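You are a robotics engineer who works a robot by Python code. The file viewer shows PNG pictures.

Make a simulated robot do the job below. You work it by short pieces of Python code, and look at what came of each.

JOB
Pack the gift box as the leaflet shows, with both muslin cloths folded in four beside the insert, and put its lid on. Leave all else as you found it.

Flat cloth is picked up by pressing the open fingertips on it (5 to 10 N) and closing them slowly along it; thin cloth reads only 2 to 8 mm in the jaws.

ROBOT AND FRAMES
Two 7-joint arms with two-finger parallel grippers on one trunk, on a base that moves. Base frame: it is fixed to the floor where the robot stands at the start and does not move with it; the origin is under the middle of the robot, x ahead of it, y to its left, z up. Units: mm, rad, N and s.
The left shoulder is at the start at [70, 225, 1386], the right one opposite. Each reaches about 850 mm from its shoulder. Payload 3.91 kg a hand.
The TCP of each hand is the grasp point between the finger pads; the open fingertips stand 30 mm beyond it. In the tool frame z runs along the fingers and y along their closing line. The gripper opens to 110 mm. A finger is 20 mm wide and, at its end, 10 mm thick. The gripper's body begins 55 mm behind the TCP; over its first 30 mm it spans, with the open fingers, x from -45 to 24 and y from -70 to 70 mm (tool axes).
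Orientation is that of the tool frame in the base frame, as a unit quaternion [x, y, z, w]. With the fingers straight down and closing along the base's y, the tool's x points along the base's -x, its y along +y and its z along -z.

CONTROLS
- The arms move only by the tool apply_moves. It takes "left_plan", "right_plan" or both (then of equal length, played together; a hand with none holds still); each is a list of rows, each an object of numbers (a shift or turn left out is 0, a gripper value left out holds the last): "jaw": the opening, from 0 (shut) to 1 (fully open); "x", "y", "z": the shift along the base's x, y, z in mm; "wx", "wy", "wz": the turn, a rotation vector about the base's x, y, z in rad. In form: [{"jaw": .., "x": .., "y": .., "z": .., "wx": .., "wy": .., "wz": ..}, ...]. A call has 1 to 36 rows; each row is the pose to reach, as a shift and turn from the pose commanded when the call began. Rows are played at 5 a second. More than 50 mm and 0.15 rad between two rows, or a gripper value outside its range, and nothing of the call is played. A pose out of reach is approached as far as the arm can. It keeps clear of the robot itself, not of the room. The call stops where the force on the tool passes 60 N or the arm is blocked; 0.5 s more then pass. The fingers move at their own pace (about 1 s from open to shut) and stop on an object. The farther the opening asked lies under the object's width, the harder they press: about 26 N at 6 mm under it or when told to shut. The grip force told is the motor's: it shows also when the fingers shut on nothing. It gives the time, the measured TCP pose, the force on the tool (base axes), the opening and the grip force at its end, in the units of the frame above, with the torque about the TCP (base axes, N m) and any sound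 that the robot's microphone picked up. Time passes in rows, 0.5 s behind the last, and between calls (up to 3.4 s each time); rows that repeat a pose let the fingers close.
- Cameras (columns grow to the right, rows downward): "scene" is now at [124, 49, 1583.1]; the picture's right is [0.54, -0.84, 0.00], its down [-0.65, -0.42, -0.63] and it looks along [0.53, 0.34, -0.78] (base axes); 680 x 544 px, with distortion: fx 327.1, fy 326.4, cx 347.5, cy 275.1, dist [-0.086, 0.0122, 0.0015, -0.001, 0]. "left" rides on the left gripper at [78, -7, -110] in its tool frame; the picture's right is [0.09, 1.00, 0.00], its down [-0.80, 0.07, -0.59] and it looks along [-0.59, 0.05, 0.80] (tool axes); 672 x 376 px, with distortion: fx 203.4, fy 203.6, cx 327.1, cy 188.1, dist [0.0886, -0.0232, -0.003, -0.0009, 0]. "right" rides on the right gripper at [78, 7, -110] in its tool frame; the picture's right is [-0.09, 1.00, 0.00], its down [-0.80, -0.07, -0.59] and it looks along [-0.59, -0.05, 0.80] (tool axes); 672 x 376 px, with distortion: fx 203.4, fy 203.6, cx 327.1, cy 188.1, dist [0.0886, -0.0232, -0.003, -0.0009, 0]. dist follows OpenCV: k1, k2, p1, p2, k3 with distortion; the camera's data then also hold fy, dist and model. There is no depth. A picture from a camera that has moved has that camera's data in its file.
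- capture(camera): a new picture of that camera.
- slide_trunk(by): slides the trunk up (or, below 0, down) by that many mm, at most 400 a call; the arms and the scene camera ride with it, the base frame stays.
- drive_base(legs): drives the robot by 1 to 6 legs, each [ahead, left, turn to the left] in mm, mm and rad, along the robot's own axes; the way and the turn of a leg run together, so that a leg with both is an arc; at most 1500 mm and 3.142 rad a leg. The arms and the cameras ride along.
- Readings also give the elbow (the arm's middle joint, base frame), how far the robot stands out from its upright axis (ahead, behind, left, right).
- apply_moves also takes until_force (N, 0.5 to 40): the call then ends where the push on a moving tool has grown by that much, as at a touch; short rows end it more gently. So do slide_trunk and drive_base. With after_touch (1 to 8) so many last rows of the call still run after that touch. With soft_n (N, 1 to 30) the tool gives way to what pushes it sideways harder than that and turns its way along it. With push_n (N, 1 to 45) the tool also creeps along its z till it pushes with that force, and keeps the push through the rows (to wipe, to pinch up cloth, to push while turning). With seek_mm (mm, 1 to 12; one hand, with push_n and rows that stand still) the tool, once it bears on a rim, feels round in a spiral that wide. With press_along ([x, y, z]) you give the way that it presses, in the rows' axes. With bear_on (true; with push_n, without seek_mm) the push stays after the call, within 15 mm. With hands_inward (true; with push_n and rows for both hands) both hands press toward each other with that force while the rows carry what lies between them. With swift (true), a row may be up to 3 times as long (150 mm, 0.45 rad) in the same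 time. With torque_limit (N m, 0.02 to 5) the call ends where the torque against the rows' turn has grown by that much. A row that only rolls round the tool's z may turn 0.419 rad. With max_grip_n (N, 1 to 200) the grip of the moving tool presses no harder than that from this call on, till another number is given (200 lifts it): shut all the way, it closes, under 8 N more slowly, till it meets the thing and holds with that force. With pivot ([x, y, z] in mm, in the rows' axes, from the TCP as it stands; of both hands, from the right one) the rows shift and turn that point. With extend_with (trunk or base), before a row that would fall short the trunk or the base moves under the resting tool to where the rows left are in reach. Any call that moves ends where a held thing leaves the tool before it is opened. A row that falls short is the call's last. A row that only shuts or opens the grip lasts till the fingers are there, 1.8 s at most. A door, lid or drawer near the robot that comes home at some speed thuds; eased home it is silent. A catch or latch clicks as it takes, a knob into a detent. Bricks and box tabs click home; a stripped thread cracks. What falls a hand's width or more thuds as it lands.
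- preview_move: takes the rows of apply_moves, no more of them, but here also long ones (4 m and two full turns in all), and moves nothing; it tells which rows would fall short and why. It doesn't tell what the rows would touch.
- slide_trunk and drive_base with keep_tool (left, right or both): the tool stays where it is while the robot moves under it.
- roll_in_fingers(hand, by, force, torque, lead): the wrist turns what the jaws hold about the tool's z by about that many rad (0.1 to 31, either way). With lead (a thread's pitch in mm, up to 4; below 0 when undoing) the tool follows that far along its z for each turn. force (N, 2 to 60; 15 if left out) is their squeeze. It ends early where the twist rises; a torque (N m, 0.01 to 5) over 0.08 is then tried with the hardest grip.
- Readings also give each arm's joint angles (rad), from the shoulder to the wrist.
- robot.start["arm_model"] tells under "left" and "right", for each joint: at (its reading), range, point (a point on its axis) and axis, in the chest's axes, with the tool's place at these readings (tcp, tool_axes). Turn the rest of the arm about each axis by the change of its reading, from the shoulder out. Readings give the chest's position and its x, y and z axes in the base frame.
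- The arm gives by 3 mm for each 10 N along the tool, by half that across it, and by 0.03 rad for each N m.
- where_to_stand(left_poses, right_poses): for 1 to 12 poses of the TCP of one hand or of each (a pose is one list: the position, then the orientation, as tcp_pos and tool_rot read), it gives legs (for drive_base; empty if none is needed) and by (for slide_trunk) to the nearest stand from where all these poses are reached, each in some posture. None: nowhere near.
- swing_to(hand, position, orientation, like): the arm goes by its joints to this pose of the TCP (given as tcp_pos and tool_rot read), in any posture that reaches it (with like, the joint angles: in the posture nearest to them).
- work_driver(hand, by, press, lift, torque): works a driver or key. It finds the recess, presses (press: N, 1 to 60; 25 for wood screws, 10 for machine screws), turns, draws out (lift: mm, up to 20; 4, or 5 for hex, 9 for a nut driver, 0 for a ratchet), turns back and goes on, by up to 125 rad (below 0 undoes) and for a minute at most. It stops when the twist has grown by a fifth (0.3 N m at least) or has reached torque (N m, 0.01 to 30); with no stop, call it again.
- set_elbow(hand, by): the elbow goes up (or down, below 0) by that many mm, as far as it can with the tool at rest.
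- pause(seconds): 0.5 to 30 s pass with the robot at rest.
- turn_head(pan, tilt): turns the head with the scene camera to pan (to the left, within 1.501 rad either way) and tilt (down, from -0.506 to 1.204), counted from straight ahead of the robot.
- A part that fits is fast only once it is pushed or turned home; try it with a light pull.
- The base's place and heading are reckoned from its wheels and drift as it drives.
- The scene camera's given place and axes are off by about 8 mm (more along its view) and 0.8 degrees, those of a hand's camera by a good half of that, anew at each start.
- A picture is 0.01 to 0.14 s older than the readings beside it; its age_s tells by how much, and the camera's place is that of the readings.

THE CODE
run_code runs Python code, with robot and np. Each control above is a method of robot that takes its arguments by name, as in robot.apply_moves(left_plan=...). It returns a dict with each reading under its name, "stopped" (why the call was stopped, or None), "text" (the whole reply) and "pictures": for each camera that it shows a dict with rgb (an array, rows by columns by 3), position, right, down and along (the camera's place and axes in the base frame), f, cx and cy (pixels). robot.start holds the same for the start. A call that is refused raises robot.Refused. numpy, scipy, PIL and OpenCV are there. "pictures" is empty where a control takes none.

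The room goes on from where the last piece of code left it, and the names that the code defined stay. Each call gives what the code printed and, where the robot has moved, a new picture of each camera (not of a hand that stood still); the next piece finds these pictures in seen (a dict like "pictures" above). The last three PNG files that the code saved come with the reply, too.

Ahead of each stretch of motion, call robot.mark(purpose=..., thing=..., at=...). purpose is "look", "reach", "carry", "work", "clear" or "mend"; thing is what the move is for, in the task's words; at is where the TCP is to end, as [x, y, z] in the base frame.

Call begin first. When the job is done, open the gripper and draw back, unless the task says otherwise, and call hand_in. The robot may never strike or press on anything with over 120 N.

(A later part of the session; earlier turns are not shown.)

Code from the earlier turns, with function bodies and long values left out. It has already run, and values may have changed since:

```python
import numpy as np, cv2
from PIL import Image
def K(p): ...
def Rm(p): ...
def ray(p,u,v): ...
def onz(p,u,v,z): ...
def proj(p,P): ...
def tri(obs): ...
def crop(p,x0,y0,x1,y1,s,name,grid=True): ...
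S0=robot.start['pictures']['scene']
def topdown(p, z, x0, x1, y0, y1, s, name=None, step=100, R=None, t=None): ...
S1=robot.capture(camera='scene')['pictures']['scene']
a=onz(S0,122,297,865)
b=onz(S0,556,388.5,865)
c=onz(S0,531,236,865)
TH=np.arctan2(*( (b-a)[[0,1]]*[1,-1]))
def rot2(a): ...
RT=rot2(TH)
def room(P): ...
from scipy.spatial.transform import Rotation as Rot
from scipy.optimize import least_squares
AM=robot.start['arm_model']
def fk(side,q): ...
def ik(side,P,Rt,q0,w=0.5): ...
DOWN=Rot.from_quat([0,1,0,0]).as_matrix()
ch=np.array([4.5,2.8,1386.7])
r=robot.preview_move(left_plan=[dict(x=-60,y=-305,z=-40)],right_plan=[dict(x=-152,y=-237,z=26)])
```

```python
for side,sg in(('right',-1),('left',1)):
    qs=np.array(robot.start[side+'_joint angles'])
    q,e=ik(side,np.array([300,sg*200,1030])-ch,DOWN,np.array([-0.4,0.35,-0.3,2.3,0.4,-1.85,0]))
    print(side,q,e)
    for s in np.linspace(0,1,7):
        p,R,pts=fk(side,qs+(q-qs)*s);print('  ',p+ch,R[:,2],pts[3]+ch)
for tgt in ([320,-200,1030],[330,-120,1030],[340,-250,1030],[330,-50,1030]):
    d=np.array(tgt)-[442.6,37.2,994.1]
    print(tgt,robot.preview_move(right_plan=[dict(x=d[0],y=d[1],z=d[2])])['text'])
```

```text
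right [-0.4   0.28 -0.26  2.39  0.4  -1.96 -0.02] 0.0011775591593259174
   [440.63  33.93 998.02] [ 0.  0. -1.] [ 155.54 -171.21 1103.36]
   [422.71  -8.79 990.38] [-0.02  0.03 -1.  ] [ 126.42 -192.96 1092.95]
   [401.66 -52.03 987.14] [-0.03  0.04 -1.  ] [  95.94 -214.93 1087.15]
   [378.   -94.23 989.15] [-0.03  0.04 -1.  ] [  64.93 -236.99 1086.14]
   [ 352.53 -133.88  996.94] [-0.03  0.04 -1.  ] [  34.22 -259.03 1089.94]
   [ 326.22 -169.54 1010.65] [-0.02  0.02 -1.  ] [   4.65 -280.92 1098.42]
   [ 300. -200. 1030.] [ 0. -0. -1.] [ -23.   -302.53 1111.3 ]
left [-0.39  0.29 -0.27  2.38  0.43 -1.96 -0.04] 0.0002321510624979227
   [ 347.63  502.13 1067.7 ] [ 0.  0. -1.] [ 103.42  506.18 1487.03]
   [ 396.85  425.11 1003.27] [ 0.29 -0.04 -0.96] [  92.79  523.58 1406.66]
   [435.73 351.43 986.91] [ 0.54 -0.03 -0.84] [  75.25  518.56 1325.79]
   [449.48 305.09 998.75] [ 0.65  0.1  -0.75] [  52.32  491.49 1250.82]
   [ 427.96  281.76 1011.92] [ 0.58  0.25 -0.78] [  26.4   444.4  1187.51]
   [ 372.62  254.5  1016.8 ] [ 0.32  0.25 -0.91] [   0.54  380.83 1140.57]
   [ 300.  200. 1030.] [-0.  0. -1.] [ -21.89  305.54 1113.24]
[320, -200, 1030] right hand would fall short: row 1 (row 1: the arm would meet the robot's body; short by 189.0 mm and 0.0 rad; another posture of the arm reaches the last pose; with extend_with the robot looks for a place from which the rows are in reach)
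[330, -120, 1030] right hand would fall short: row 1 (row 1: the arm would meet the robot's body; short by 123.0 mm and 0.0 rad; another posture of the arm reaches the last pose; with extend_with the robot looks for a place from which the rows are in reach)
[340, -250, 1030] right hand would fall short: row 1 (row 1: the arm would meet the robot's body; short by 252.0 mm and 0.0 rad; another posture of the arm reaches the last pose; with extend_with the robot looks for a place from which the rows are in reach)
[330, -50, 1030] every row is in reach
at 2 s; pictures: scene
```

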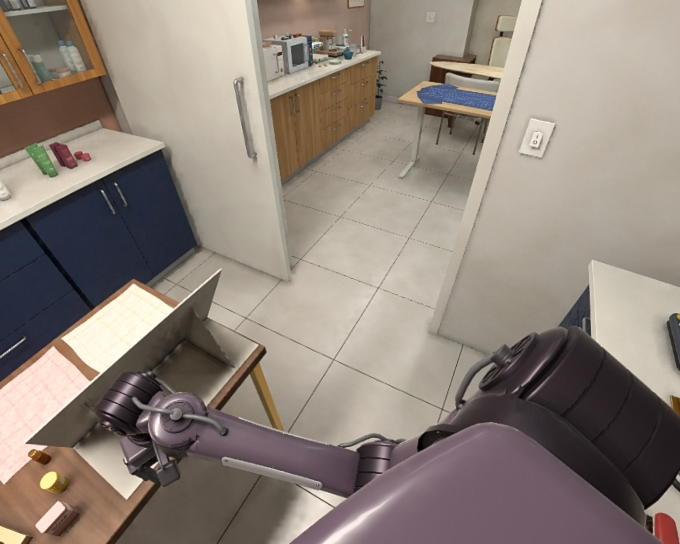

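```python
ST={}
def upd(r,show=True):
    global ST
    for k,v in r.items():
        if k not in('pictures','text'): ST[k]=v
    if show:
        print('t',r.get('time'),'stopped:',r.get('stopped'))
        for s in('left','right'):
            print(' ',s,np.array(r[s+'_tcp_pos']),r[s+'_tool_rot'],'F',r[s+'_contact_force'],'w',r[s+'_width'],'g',r[s+'_grasp_force'],'elb',r[s+'_elbow'])
        known=('time','left_','right_','trunk travel','robot x','stands out','chest','head pan')
        ex=[l for l in r['text'].split('\n') if not l.startswith(known)]
        if ex: print('  >>',ex)
    return r
def pose(s): return np.array(ST[s+'_tcp_pos'],float),Rot.from_quat(ST[s+'_tool_rot'])
upd(r if 'left_tcp_pos' in r else robot.start,False)
def ease(n):
    # smooth 0..1, trapezoid speed
    v=np.minimum(np.minimum(np.arange(1,n+1),np.arange(n,0,-1)),2.0); return np.cumsum(v)/v.sum()
def rows_line(d,rv=(0,0,0),step=40,jaw=None):
    n=int(np.ceil(max(np.linalg.norm(d)/step,np.linalg.norm(rv)/0.12)))+1
    out=[]
    for s in ease(n):
        x=np.array(d)*s;w=np.array(rv)*s
        o=dict(x=float(x[0]),y=float(x[1]),z=float(x[2]),wx=float(w[0]),wy=float(w[1]),wz=float(w[2]))
        if jaw is not None:o['jaw']=jaw
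        out.append(o)
    return out
robot.mark(purpose="clear",thing="arms drawn in for the drive round the table",at=[300,-200,1020])
r=upd(robot.swing_to(hand='right',position=[300,-200,1020],orientation=[0,1,0,0],like=[-0.42,0.3,-0.28,2.37,0.4,-1.9,0.0]))
robot.mark(purpose="clear",thing="arms drawn in for the drive round the table",at=[300,220,1030])
r=upd(robot.apply_moves(left_plan=rows_line([-50,-285,-33])))
print(r['text'])
```

```text
Traceback (most recent call last):
  File "code10", line 30, in <module>
    r=upd(robot.swing_to(hand='right',position=[300,-200,1020],orientation=[0,1,0,0],like=[-0.42,0.3,-0.28,2.37,0.4,-1.9,0.0]))
          ~~~~~~~~~~~~~~^^^^^^^^^^^^^^^^^^^^^^^^^^^^^^^^^^^^^^^^^^^^^^^^^^^^^^^^^^^^^^^^^^^^^^^^^^^^^^^^^^^^^^^^^^^^^^^^^^^^^^
Refused: it found no way there; nothing moved
at 2 s; pictures: scene
```

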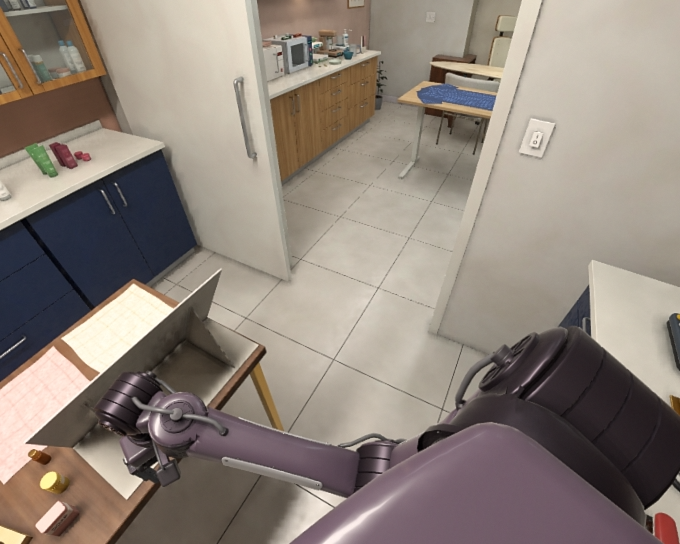

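```python
p0=np.array([442.6,37.2,994.1])
def pv(side,pts,p0):
    rows=[dict(x=float(p[0]-p0[0]),y=float(p[1]-p0[1]),z=float(p[2]-p0[2])) for p in pts]
    print(pts,robot.preview_move(**{side+'_plan':rows})['text'])
pv('right',[[400,-50,1000],[380,-200,1020],[310,-200,1020]],p0)
pv('right',[[400,-50,1050],[380,-200,1050],[310,-200,1050]],p0)
pv('right',[[400,-50,960],[380,-200,960],[310,-200,960]],p0)
pv('right',[[330,0,1030],[300,-60,1030],[300,-100,1030],[300,-200,1030]],p0)
pv('right',[[330,0,1030],[280,-20,1030]],p0)
rows=rows_line([-130,-237,30]);print(robot.preview_move(right_plan=rows)['text'])
```

```text
[[400, -50, 1000], [380, -200, 1020], [310, -200, 1020]] right hand would fall short: row 1, 2, 3 (row 1: the arm would meet the robot's body; short by 23.0 mm and 0.0 rad; another posture of the arm reaches the last pose; with extend_with the robot looks for a place from which the rows are in reach)
[[400, -50, 1050], [380, -200, 1050], [310, -200, 1050]] right hand would fall short: row 1, 2, 3 (row 1: the arm would meet the robot's body; short by 61.0 mm and 0.0 rad; another posture of the arm reaches the last pose; with extend_with the robot looks for a place from which the rows are in reach)
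[[400, -50, 960], [380, -200, 960], [310, -200, 960]] right hand would fall short: row 2, 3 (row 2: the arm would meet the robot's body; short by 122.0 mm and 0.0 rad; another posture of the arm reaches the last pose; with extend_with the robot looks for a place from which the rows are in reach)
[[330, 0, 1030], [300, -60, 1030], [300, -100, 1030], [300, -200, 1030]] right hand would fall short: row 3, 4 (row 3: the arm would meet the robot's body; short by 16.0 mm and 0.0 rad; another posture of the arm reaches the last pose; with extend_with the robot looks for a place from which the rows are in reach)
[[330, 0, 1030], [280, -20, 1030]] every row is in reach
right hand would fall short: row 4, 5, 6, 7, 8 (row 4: the arm would meet the robot's body; short by 36.0 mm and 0.0 rad; another posture of the arm reaches the last pose; with extend_with the robot looks for a place from which the rows are in reach)
at 2 s; pictures: scene
```

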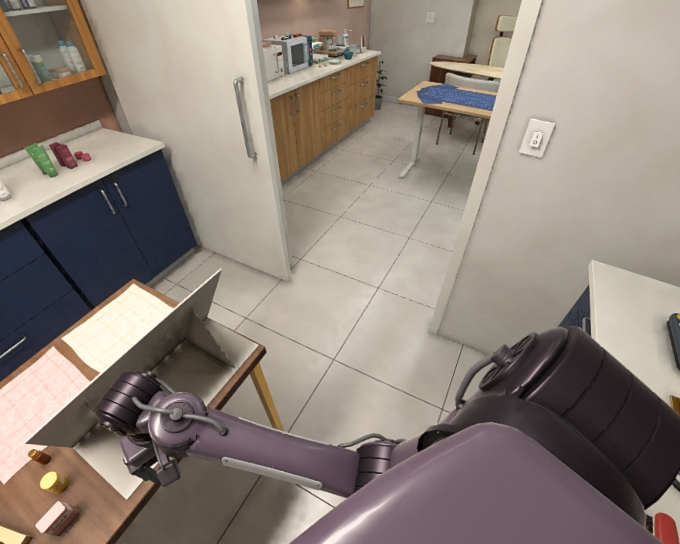

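```python
robot.mark(purpose="clear",thing="arms drawn in for the drive round the table",at=[300,-220,1030])
r=upd(robot.set_elbow(hand='right',by=140))
print(r['right_joint angles'])
def both(dl,dr,rl=(0,0,0),rr=(0,0,0),step=40,jl=None,jr=None):
    n=int(np.ceil(max(np.linalg.norm(dl)/step,np.linalg.norm(dr)/step,np.linalg.norm(rl)/0.12,np.linalg.norm(rr)/0.12)))+1
    def mk(d,rv,j):
        out=[]
        for s in ease(n):
            x=np.array(d)*s;w=np.array(rv)*s
            o=dict(x=float(x[0]),y=float(x[1]),z=float(x[2]),wx=float(w[0]),wy=float(w[1]),wz=float(w[2]))
            if j is not None:o['jaw']=j
            out.append(o)
        return out
    return dict(left_plan=mk(dl,rl,jl),right_plan=mk(dr,rr,jr))
pl=both(np.array([300,220,1030])-pose('left')[0],np.array([300,-220,1030])-pose('right')[0])
t=robot.preview_move(**pl)['text'];print(t)
if 'every row' in t:
    r=upd(robot.apply_moves(**pl));print(r['text'])
```

```text
t 2.3 stopped: None
  left [ 349.8  505.4 1062.7] [0.0, 1.0, -0.002, -0.001] F [-0.1, 0.2, -0.6] w 109.9 g 0.0 elb [101.4, 508.1, 1483.8]
  right [442.6  37.2 994.1] [0.0, 1.0, -0.001, -0.001] F [-0.2, -0.1, 0.2] w 110.1 g 0.0 elb [155.3, -170.6, 1100.8]
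  >> ['right hand out of reach, approached as far as the arm can: row 1']
[0.236, -0.141, -0.623, 1.587, 0.086, -1.859, 0.553]
right hand would fall short: row 3, 5, 6, 7, 8, 9 (row 3: the arm would meet the robot's body; short by 10.0 mm and 0.0 rad; another posture of the arm reaches the last pose; with extend_with the robot looks for a place from which the rows are in reach)
at 2 s; pictures: scene
```

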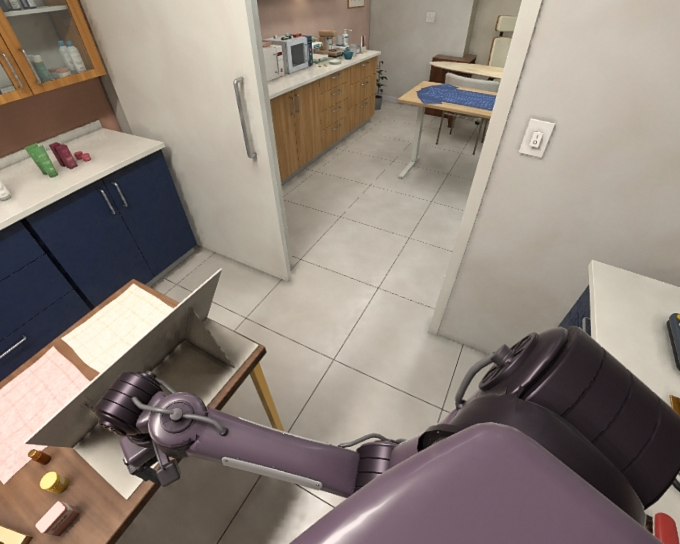

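```python
for tgt in ([300,-40,1030],[300,-60,1030],[290,-30,1030]):
    pl=both(np.array([300,250,1030])-pose('left')[0],np.array(tgt)-pose('right')[0])
    t=robot.preview_move(**pl)['text'];print(tgt,t)
    if 'every row' in t: break
if 'every row' in t:
    robot.mark(purpose="clear",thing="arms drawn in for the drive round the table",at=tgt)
    r=upd(robot.apply_moves(**pl));print(r['text'])
```

```text
[300, -40, 1030] every row is in reach
t 5.1 stopped: None
  left [ 300.7  248.4 1032.4] [0.0, 1.0, -0.002, -0.001] F [0.0, -0.5, 0.5] w 109.9 g 0.0 elb [231.4, 464.6, 1476.9]
  right [ 296.7  -42.1 1030.7] [0.0, 1.0, -0.001, -0.001] F [0.0, -0.5, -0.2] w 110.1 g 0.0 elb [44.9, -264.7, 1086.9]
  >> ["left joints allow a turn about the tool's z of: [5.76, -0.175]", "right joints allow a turn about the tool's z of: [2.443, 0.0]"]
time: 5.1
left_tcp_pos: [300.7, 248.4, 1032.4]
left_tool_rot: [0.0, 1.0, -0.002, -0.001]
left_contact_force: [0.0, -0.5, 0.5]
left_wrist_torque: [-0.01, 0.01, 0.0]
left_width: 109.9
left_grasp_force: 0.0
left_joint angles: [-0.96, 2.201, 0.454, 2.379, -0.901, -0.15, 2.756]
left_elbow: [231.4, 464.6, 1476.9]
right_tcp_pos: [296.7, -42.1, 1030.7]
right_tool_rot: [0.0, 1.0, -0.001, -0.001]
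right_contact_force: [0.0, -0.5, -0.2]
right_wrist_torque: [-0.04, 0.0, 0.01]
right_width: 110.1
right_grasp_force: 0.0
right_joint angles: [-0.136, 0.18, -0.717, 2.225, 0.105, -2.007, 0.639]
right_elbow: [44.9, -264.7, 1086.9]
left joints allow a turn about the tool's z of: [5.76, -0.175]
right joints allow a turn about the tool's z of: [2.443, 0.0]
trunk travel left (down, up): [-881.0, 59.0]
robot x, y, heading: [0.1, 0.7, -0.001]
stands out: [367.0, 265.0, 542.0, 340.0]
chest position: [3.4, 1.6, 1384.4]
chest axes: [[1.0, 0.0, -0.0023], [0.0, 1.0, -0.0011], [0.0023, 0.0011, 1.0]]
head pan, tilt: [-0.75, 0.799]
at 5 s; pictures: scene, right, left
```

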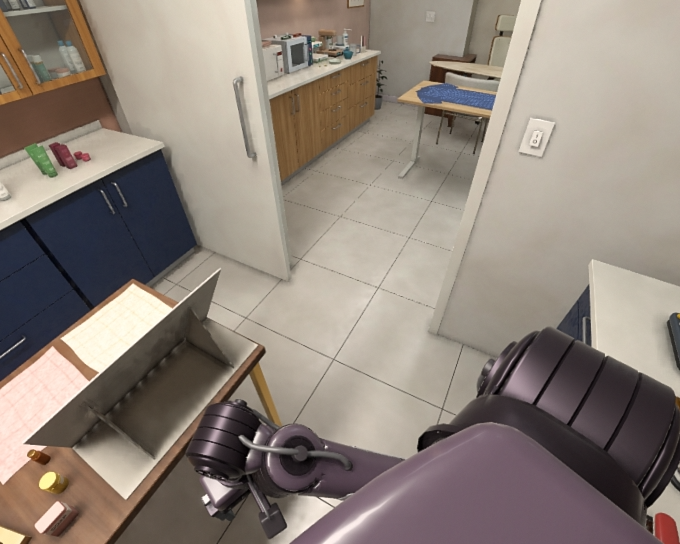

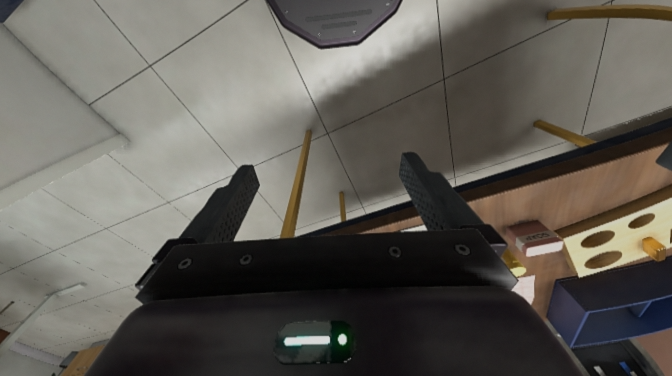

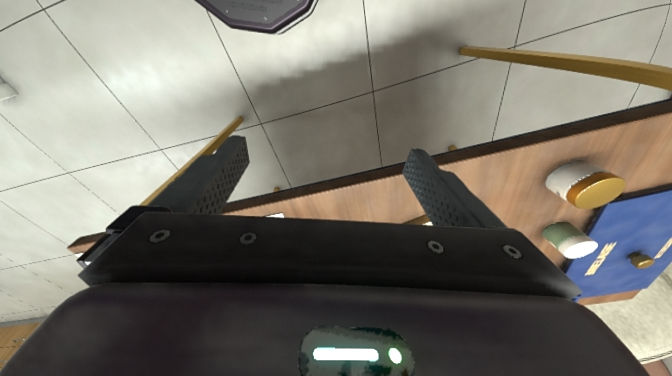

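```python
def odo(): return np.array(ST['robot x, y, heading'],float)
def leg(a,b):
    # a,b: base-frame (x,y,heading)
    d=rot2(a[2]).T@(np.array(b[:2])-np.array(a[:2]));th=(b[2]-a[2]+np.pi)%(2*np.pi)-np.pi
    if abs(th)>1e-4:
        V=np.array([[np.sin(th),-(1-np.cos(th))],[1-np.cos(th),np.sin(th)]])/th; d=np.linalg.solve(V,d)
    return [float(d[0]),float(d[1]),float(th)]
def rb(n,t,h): return np.r_[RT@[n,t],np.radians(h)+TH]
way=[odo(),rb(65,-690,-8),rb(200,-795,-10),rb(1050,-795,-10)]
legs=[leg(a,b) for a,b in zip(way,way[1:])];print(legs,way[-1])
e=way[-1];robot.mark(purpose="look",thing="leaflet, from the side it faces",at=[*(e[:2]+rot2(e[2])@[297,-42]),1030])
r=upd(robot.drive_base(legs=legs));print(odo(),room(odo()[:2]))
```

```text
[[230.61421476046934, -655.5465448206791, 0.21055753187946102], [149.77114851055887, -82.59281611994933, -0.03490658503988664], [837.0865900603766, 147.6009510168909, 0.0]] [1258.63 -387.79    0.17]
t 15.6 stopped: None
  left [1489.   -59.8 1031.9] [-0.103, 0.995, -0.002, -0.002] F [0.2, -0.1, 0.0] w 109.9 g 0.0 elb [1373.2, 134.7, 1475.7]
  right [1545.6 -345.7 1030.6] [-0.104, 0.995, -0.001, -0.002] F [0.6, 0.7, 0.7] w 110.1 g 0.1 elb [1343.7, -615.8, 1087.1]
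[1242.5  -364.4     0.21] [1042.85 -767.51]
at 16 s; pictures: scene, right, left
```

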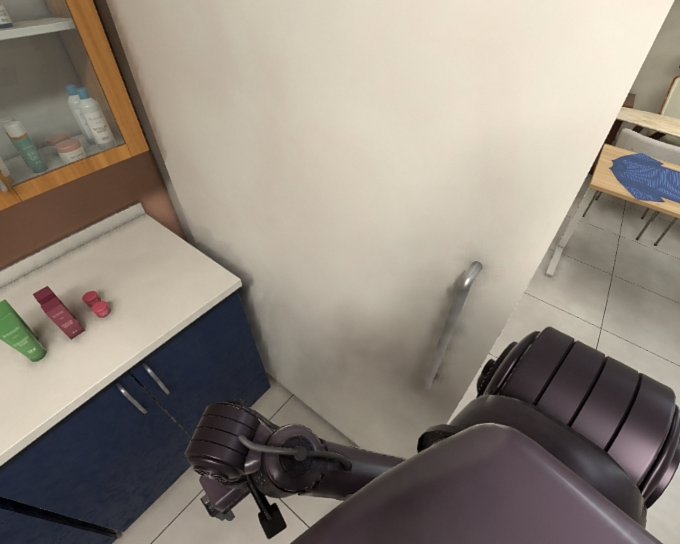

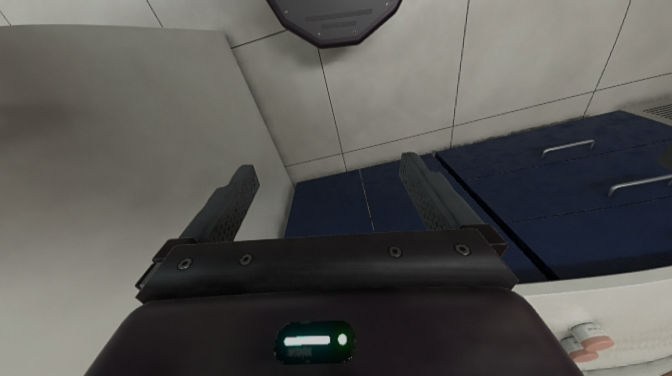

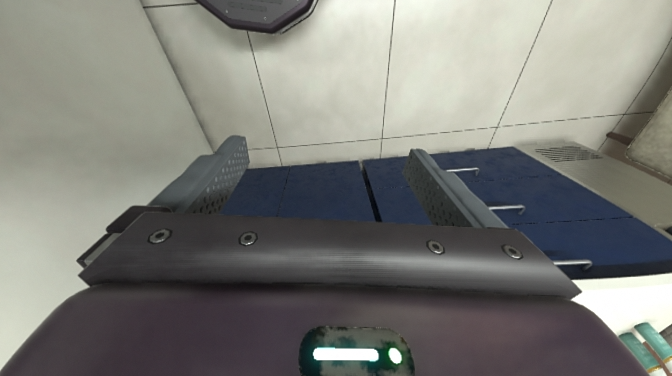

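```python
way=[odo(),rb(1310,-660,35),rb(1390,-370,105),rb(1310,-70,180)]
legs=[leg(a,b) for a,b in zip(way,way[1:])];print(legs,way[-1])
e=way[-1];robot.mark(purpose="look",thing="leaflet, from the side it faces",at=[*(e[:2]+rot2(e[2])@[297,-42]),1030])
r=upd(robot.drive_base(legs=legs));print(odo(),room(odo()[:2]))
r=upd(robot.turn_head(pan=0,tilt=0.8),False)
```

```text
[[291.668444675172, 43.11110441746727, 0.7500491102370228], [319.3674933606878, 25.571375100587094, 1.221730476396031], [264.5862618041911, -203.52782602077968, 1.3089969389957474]] [1254.89  382.42    3.49]
t 24.3 stopped: None
  left [1045.4  104.5 1032.5] [0.994, 0.111, 0.0, -0.001] F [0.2, 0.4, 0.0] w 109.9 g 0.0 elb [1158.8, -87.2, 1474.9]
  right [ 983.6  390.2 1029. ] [0.994, 0.113, 0.0, -0.001] F [-1.4, -0.2, 0.5] w 110.1 g 0.0 elb [1177.8, 664.6, 1090.0]
  >> ['cut short: leg 3']
[1282.7   417.7    -2.92] [1348.2   -46.36]
at 26 s; pictures: scene, right, left
```

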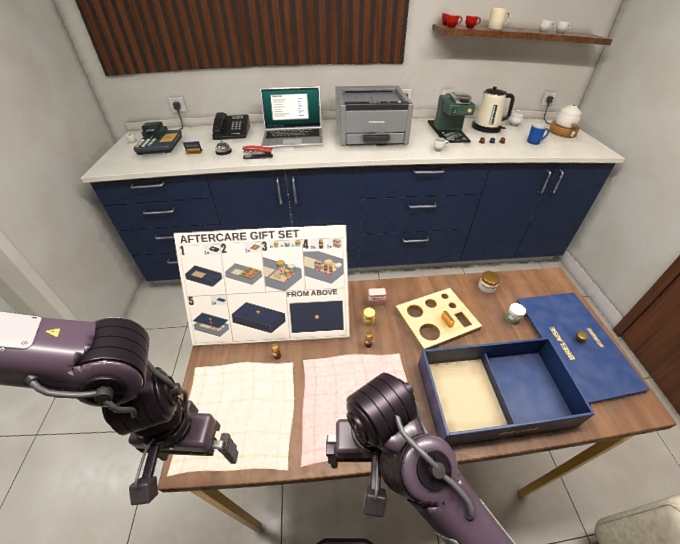

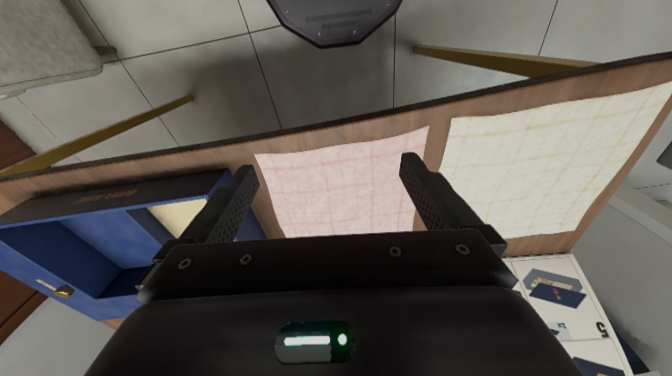

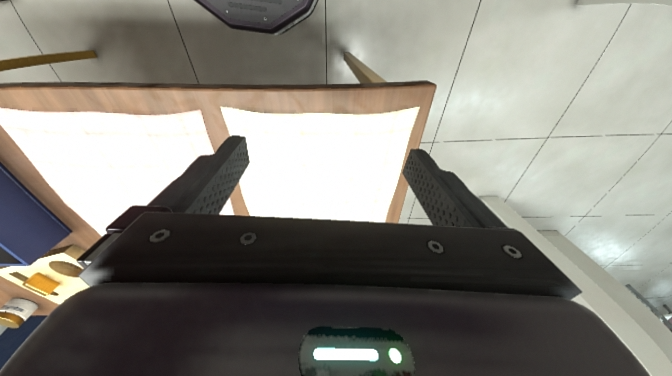

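```python
def cap(cam,n=6):
    ps=[robot.capture(camera=cam)['pictures'][cam] for _ in range(n)]
    p=dict(ps[-1]);p['rgb']=np.mean([q['rgb'].astype(float) for q in ps],0).round().astype('u1');return p
S2=cap('scene');L2=cap('left',2);R2=cap('right',2)
crop(S2,168,220,356,350,8,'a.png',False)
crop(S2,350,260,660,455,5,'b.png')
print(ST)
```

```text
{'stopped': None, 'time': 25.8, 'left_tcp_pos': [1045.1, 104.7, 1033.1], 'left_tool_rot': [0.994, 0.111, 0.001, -0.002], 'left_contact_force': [0.7, -0.7, 0.1], 'left_wrist_torque': [0.0, -0.03, 0.03], 'left_width': 109.9, 'left_grasp_force': 0.1, 'left_joint angles': [-0.958, 2.199, 0.454, 2.381, -0.902, -0.15, 2.756], 'left_elbow': [1159.4, -89.5, 1474.1], 'right_tcp_pos': [983.1, 389.5, 1030.6], 'right_tool_rot': [0.994, 0.113, 0.0, -0.001], 'right_contact_force': [-0.9, 0.2, -0.3], 'right_wrist_torque': [-0.01, 0.01, -0.01], 'right_width': 110.1, 'right_grasp_force': 0.0, 'right_joint angles': [-0.136, 0.18, -0.717, 2.225, 0.105, -2.007, 0.639], 'right_elbow': [1177.8, 664.6, 1090.0], 'trunk travel left (down, up)': [-880.0, 60.0], 'robot x, y, heading': [1282.7, 417.8, -2.92], 'stands out': [367.0, 265.0, 542.0, 340.0], 'chest position': [1278.9, 412.5, 1384.1], 'chest axes': [[-0.9749, -0.2225, -0.0025], [0.2225, -0.9749, -0.0011], [-0.0022, -0.0016, 1.0]], 'head pan, tilt': [0.0, 0.799], 'arm_model': {'left': {'at': [-0.14591, 1.94377, -0.38415, 1.85982, -0.95661, 0.20961, 1.87989], 'range': [[-1.15192, 2.96706], [-0.40143, 2.56563], [-2.56563, 2.56563], [0.03491, 2.51327], [-1.46608, 1.46608], [-2.00713, 2.00713], [-3.00197, 3.00197]], 'point': [[65.9, 151.6, 0.8], [65.9, 221.6, 0.9], [70.6, 305.3, 33.6], [98.8, 503.4, 100.3], [337.6, 484.1, -55.4], [342.7, 499.2, -128.7], [342.9, 499.3, -183.7]], 'axis': [[0.0, -1.0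, -0.0025], [0.9898, 0.0004, -0.1426], [-0.0519, -0.9304, -0.3629], [-0.4941, 0.3398, -0.8003], [-0.2971, -0.931, -0.2118], [-0.9525, 0.3046, -0.0028], [-0.0039, -0.0028, 1.0]], 'slides': [False, False, False, False, False, False, False], 'tcp': [343.4, 499.7, -318.7], 'tool_axes': [[-1.0, 0.0004, -0.0039], [0.0004, 1.0, 0.0028], [0.0039, 0.0028, -1.0]]}, 'right': {'at': [0.23422, -0.14137, -0.62308, 1.58773, 0.08552, -1.85808, 0.55432], 'range': [[-1.15192, 2.96706], [-0.40143, 2.56563], [-2.56563, 2.56563], [0.03491, 2.51327], [-1.46608, 1.46608], [-2.00713, 2.00713], [-3.00197, 3.00197]], 'point': [[65.9, -158.4, 0.0], [65.9, -228.4, -0.2], [86.8, -215.6, -86.8], [151.1, -173.9, -283.3], [374.3, -7.1, -220.3], [435.4, 30.6, -198.6], [435.6, 30.9, -253.6]], 'axis': [[0.0, -1.0, -0.0025], [-0.972, 0.0006, -0.235], [0.2326, 0.1433, -0.962], [0.594, -0.8041, 0.0239], [0.2456, 0.153, -0.9572], [0.5264, -0.8502, -0.0008], [0.0049, 0.004, -1.0]], 'slides': [False, False, False, False, False, False, False], 'tcp': [436.3, 31.4, -388.6], 'tool_axes': [[-1.0, -0.0001, -0.0049], [-0.0001, 1.0, 0.004], [0.0049, 0.004, -1.0]]}}, 'right hand out of reach, approached as far as the arm can': 'row 1', "left joints allow a turn about the tool's z of": [5.76, -0.175], "right joints allow a turn about the tool's z of": [2.443, 0.0], 'cut short': 'leg 3'}
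at 26 s; pictures: a.png, b.png
```

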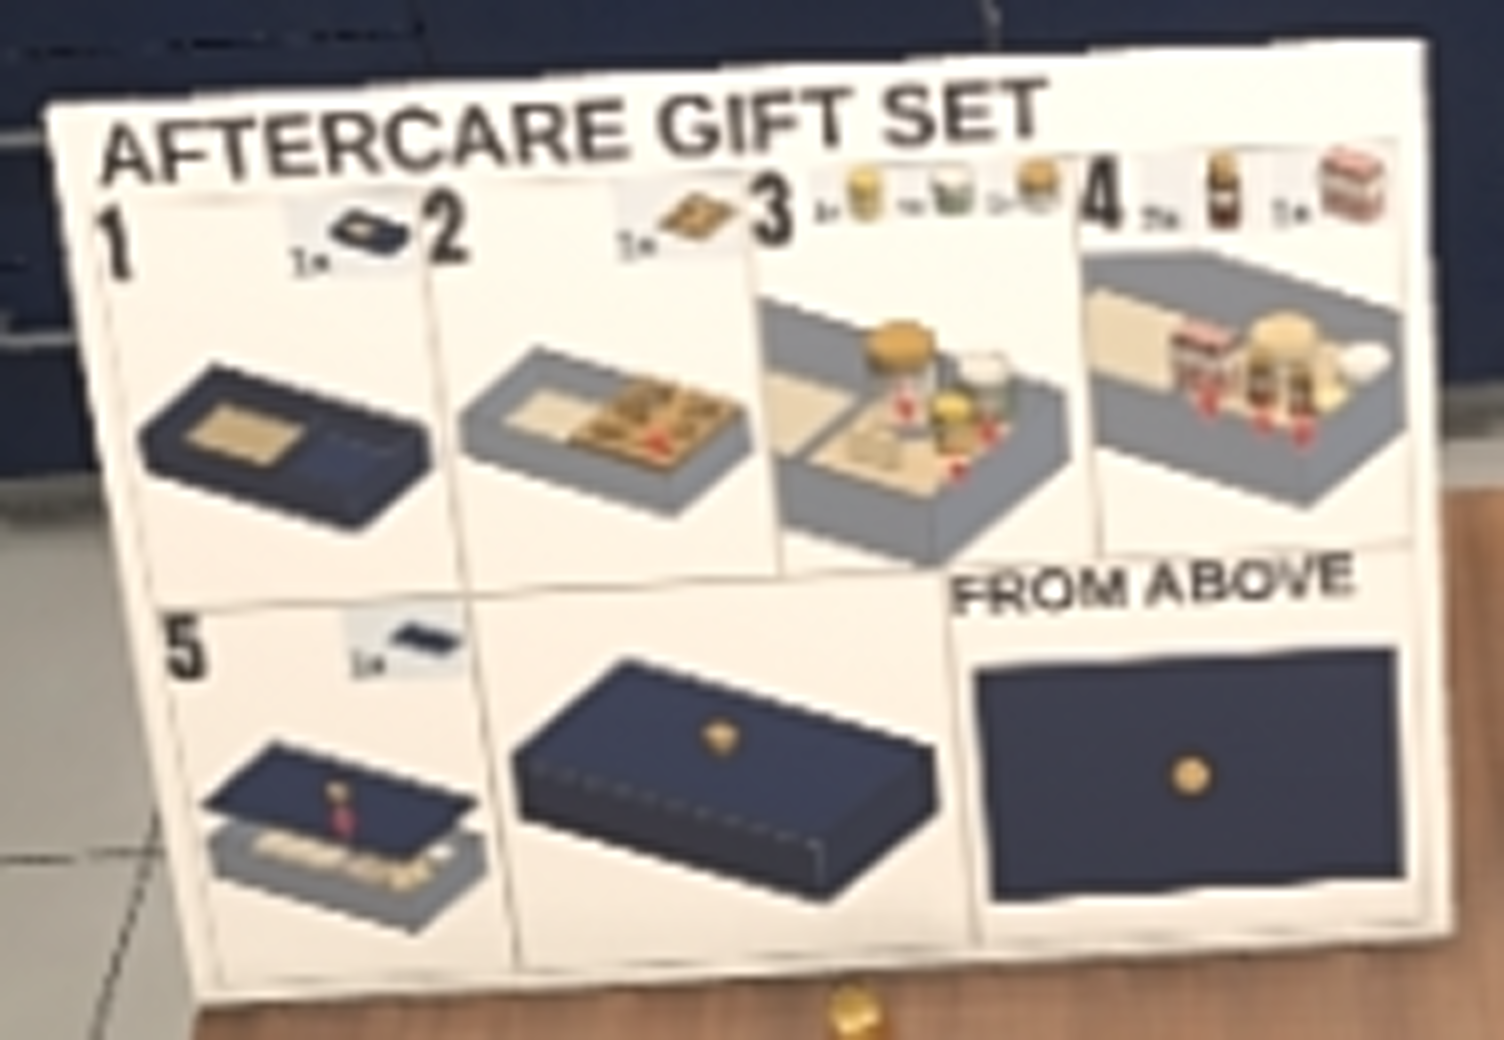

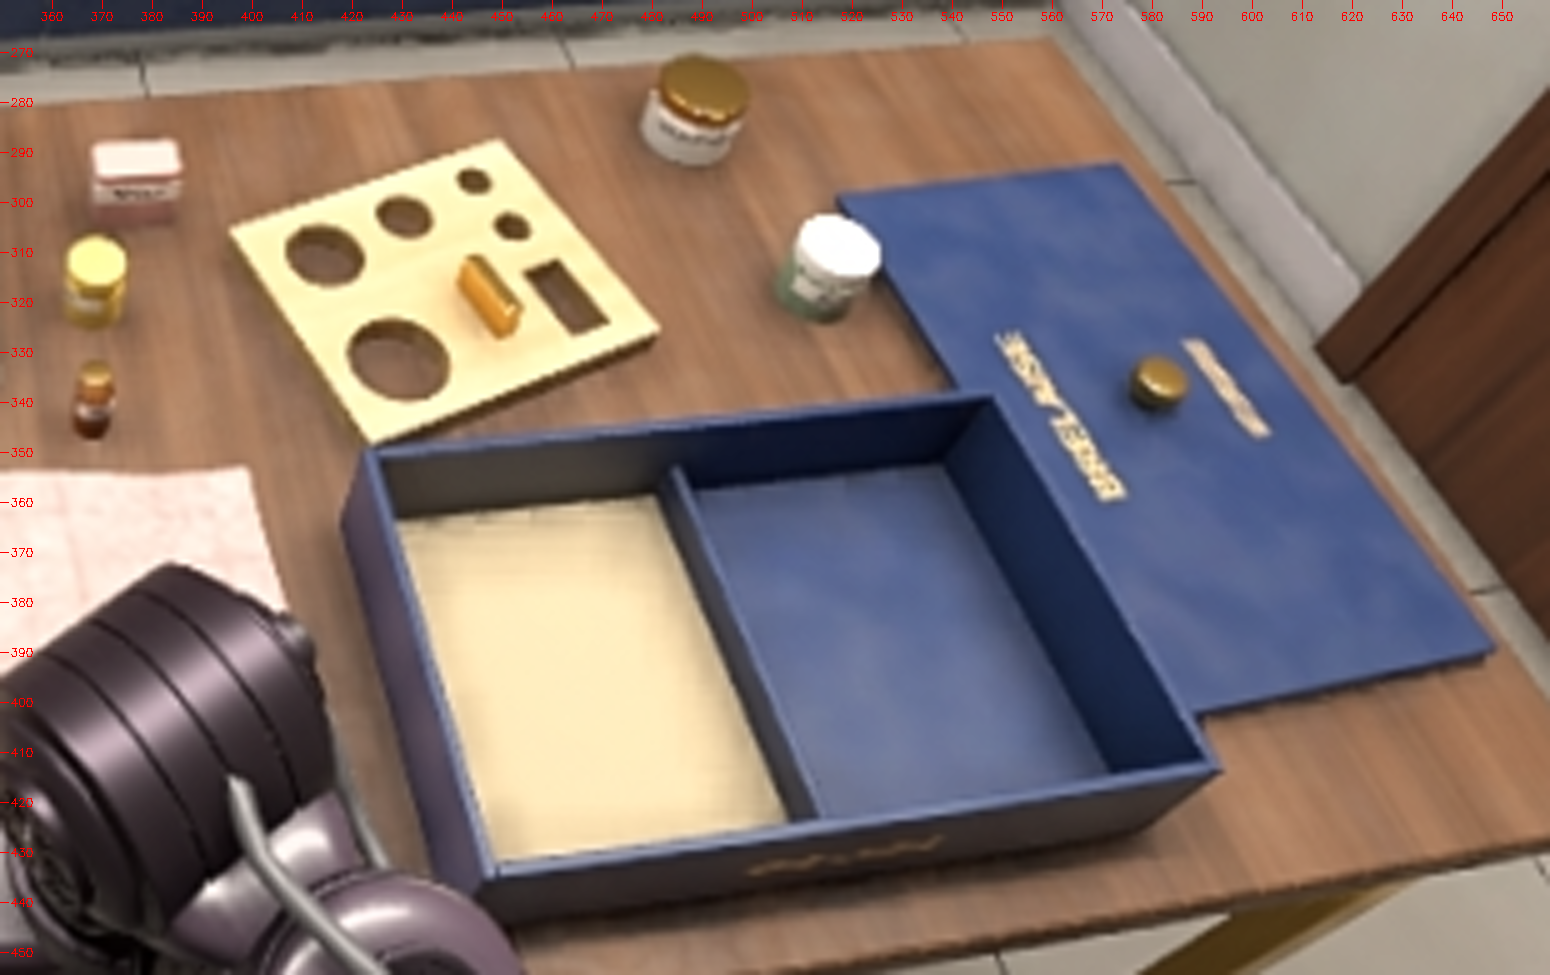

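```python
def mark_pts(p,P,x0,y0,x1,y1,s,name,lines=None,col=(0,255,0)):
    im=cv2.resize(np.ascontiguousarray(p['rgb'][y0:y1,x0:x1]),None,fx=s,fy=s,interpolation=cv2.INTER_CUBIC)
    if len(P):
      uv=(proj(p,P)-[x0,y0]+.5)*s
      for u in uv: cv2.drawMarker(im,(int(u[0]),int(u[1])),col,cv2.MARKER_CROSS,7,1)
    for L in (lines or []):
        L=np.array(L,float);Q=np.concatenate([np.linspace(a,b,12) for a,b in zip(L,L[1:])])
        uv=(proj(p,Q)-[x0,y0]+.5)*s;cv2.polylines(im,[np.round(uv*16).astype('i4')],False,col,1,cv2.LINE_AA,4)
    st=10 if s>=5 else 20
    for x in range((x0//st+1)*st,x1,st):
        X=int((x-x0+.5)*s); cv2.line(im,(X,0),(X,8),(255,0,0),1); cv2.putText(im,str(x),(X-12,20),0,0.38,(255,0,0),1)
    for y in range((y0//st+1)*st,y1,st):
        Y=int((y-y0+.5)*s); cv2.line(im,(0,Y),(8,Y),(255,0,0),1); cv2.putText(im,str(y),(10,Y+4),0,0.38,(255,0,0),1)
    if name: Image.fromarray(im).save(name)
    return im
def fingers(s,w=None):
    P,R=pose(s);w=ST[s+'_width'] if w is None else w
    out=[]
    for sg in(-1,1):
        out.append(P+R.apply([[-10,sg*w/2,0],[-10,sg*w/2,30],[10,sg*w/2,30],[10,sg*w/2,0]]))
        out.append(P+R.apply([[-10,sg*w/2,30],[-10,sg*(w/2+10),30],[10,sg*(w/2+10),30],[10,sg*w/2,30]]))
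    return out
a=mark_pts(L2,[],190,110,480,230,5,None,fingers('left'));b=mark_pts(R2,[],190,110,480,230,5,None,fingers('right'))
Image.fromarray(np.vstack([a,b])).save('a.png')
mark_pts(S2,[],120,340,420,520,5,'b.png',fingers('left')+fingers('right'));
```

```text
at 26 s; pictures: a.png, b.png
```

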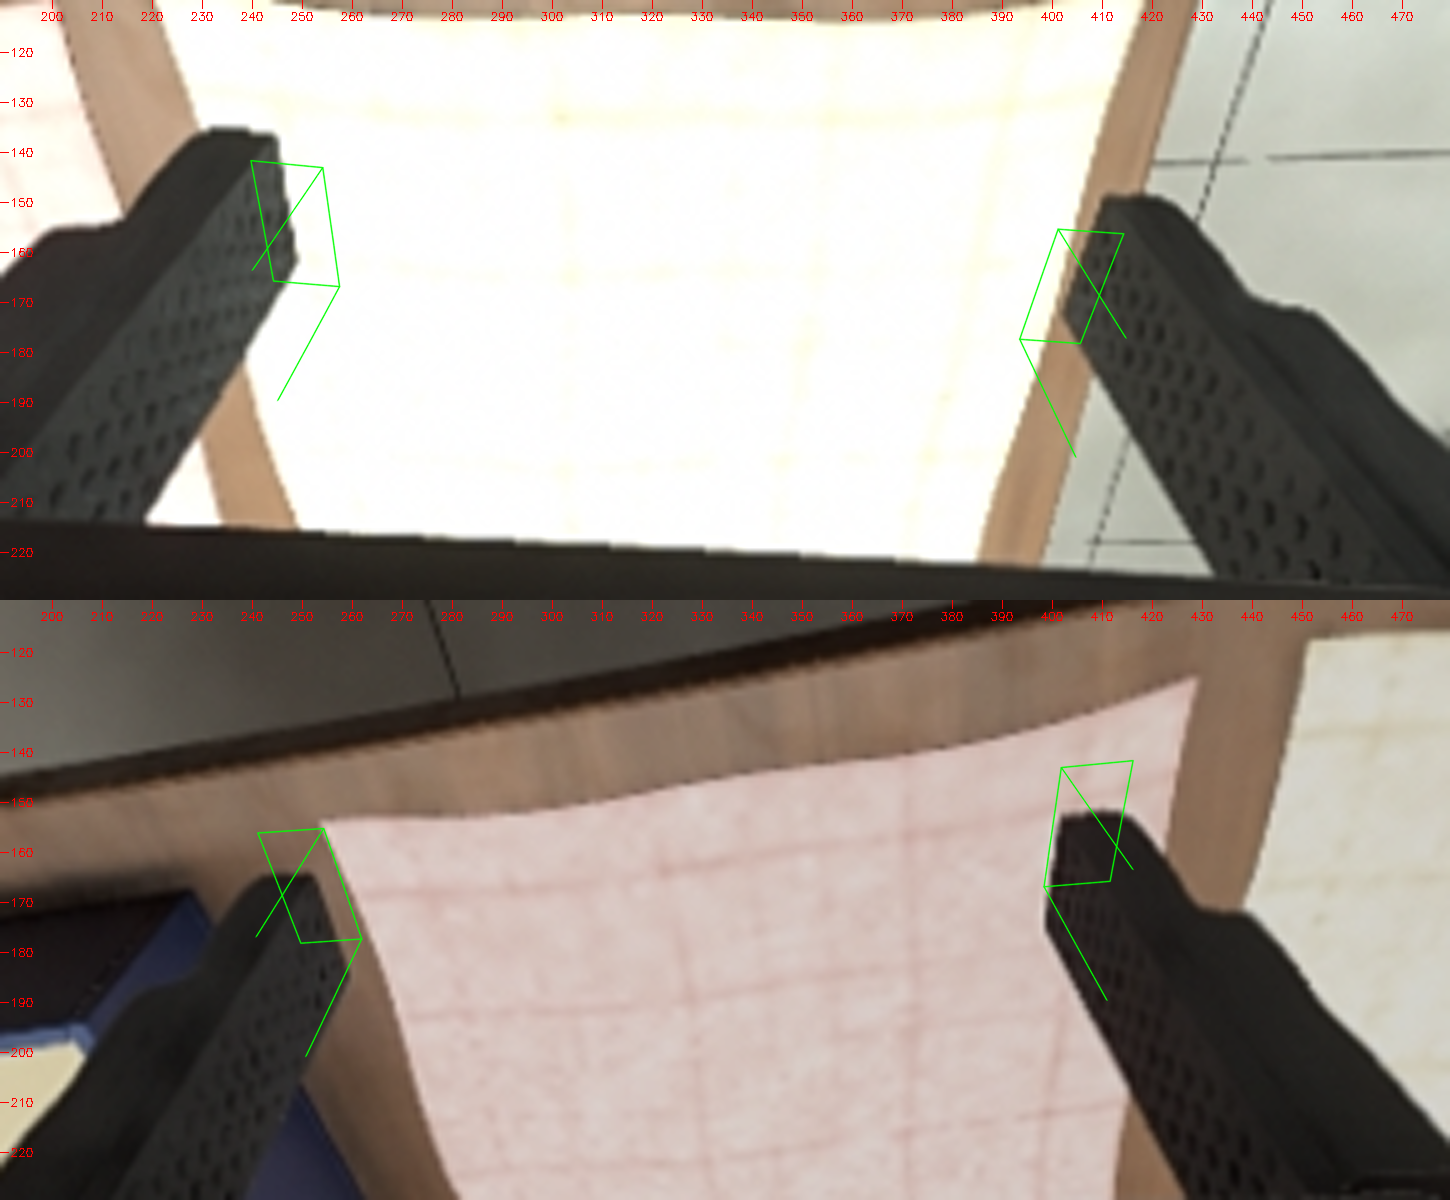

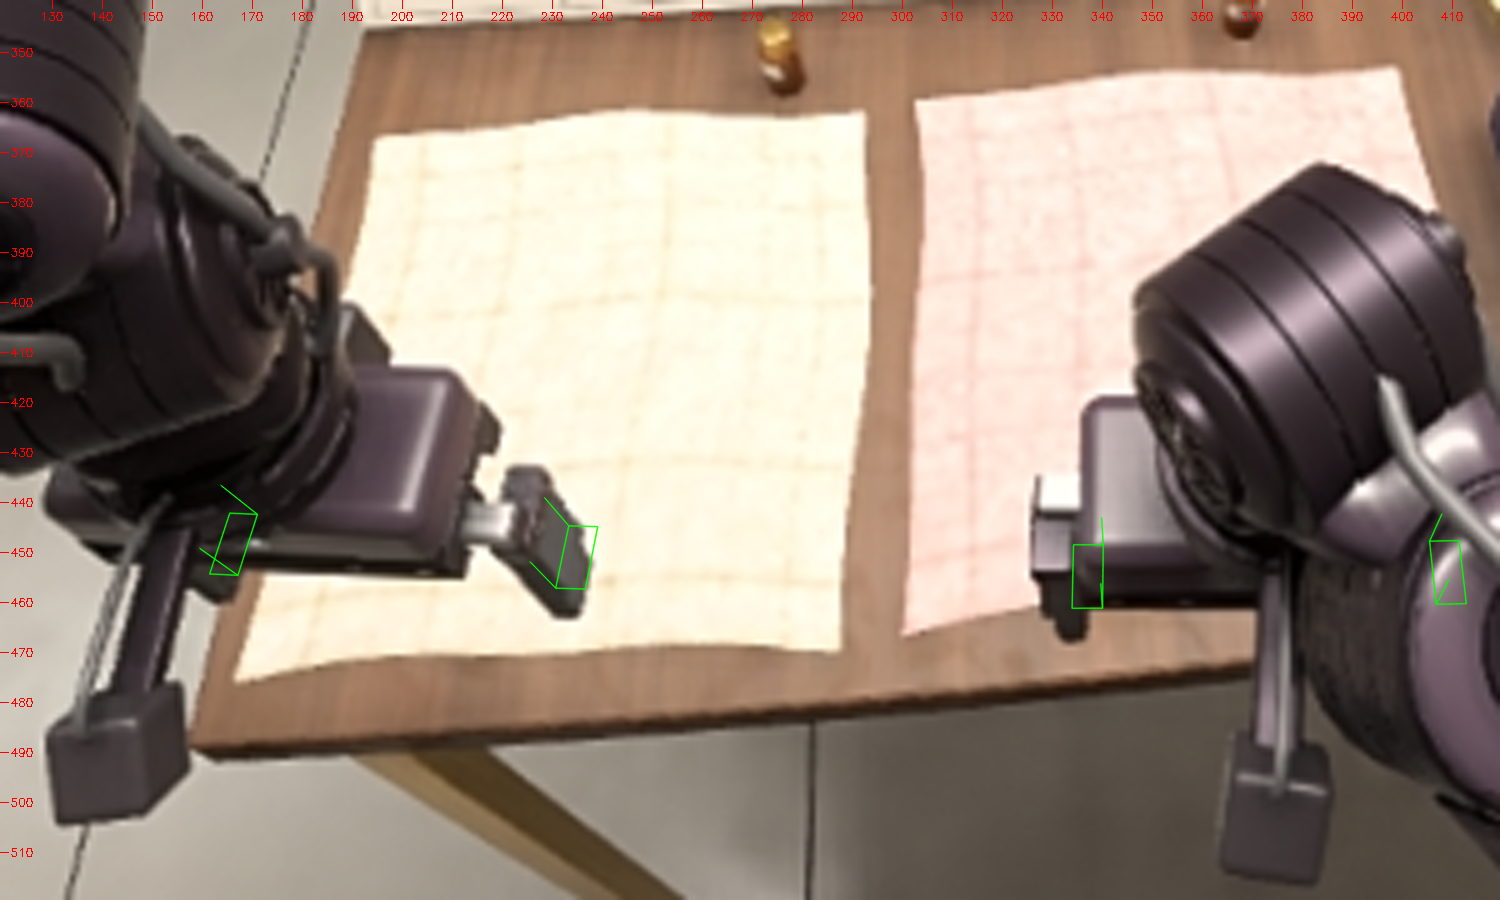

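```python
crop(L2,0,60,460,345,3.5 if False else 4,'a.png')
crop(R2,0,20,340,340,4,'b.png')
crop(R2,340,20,672,340,4,'c.png')
```

```text
at 26 s; pictures: a.png, b.png, c.png
```

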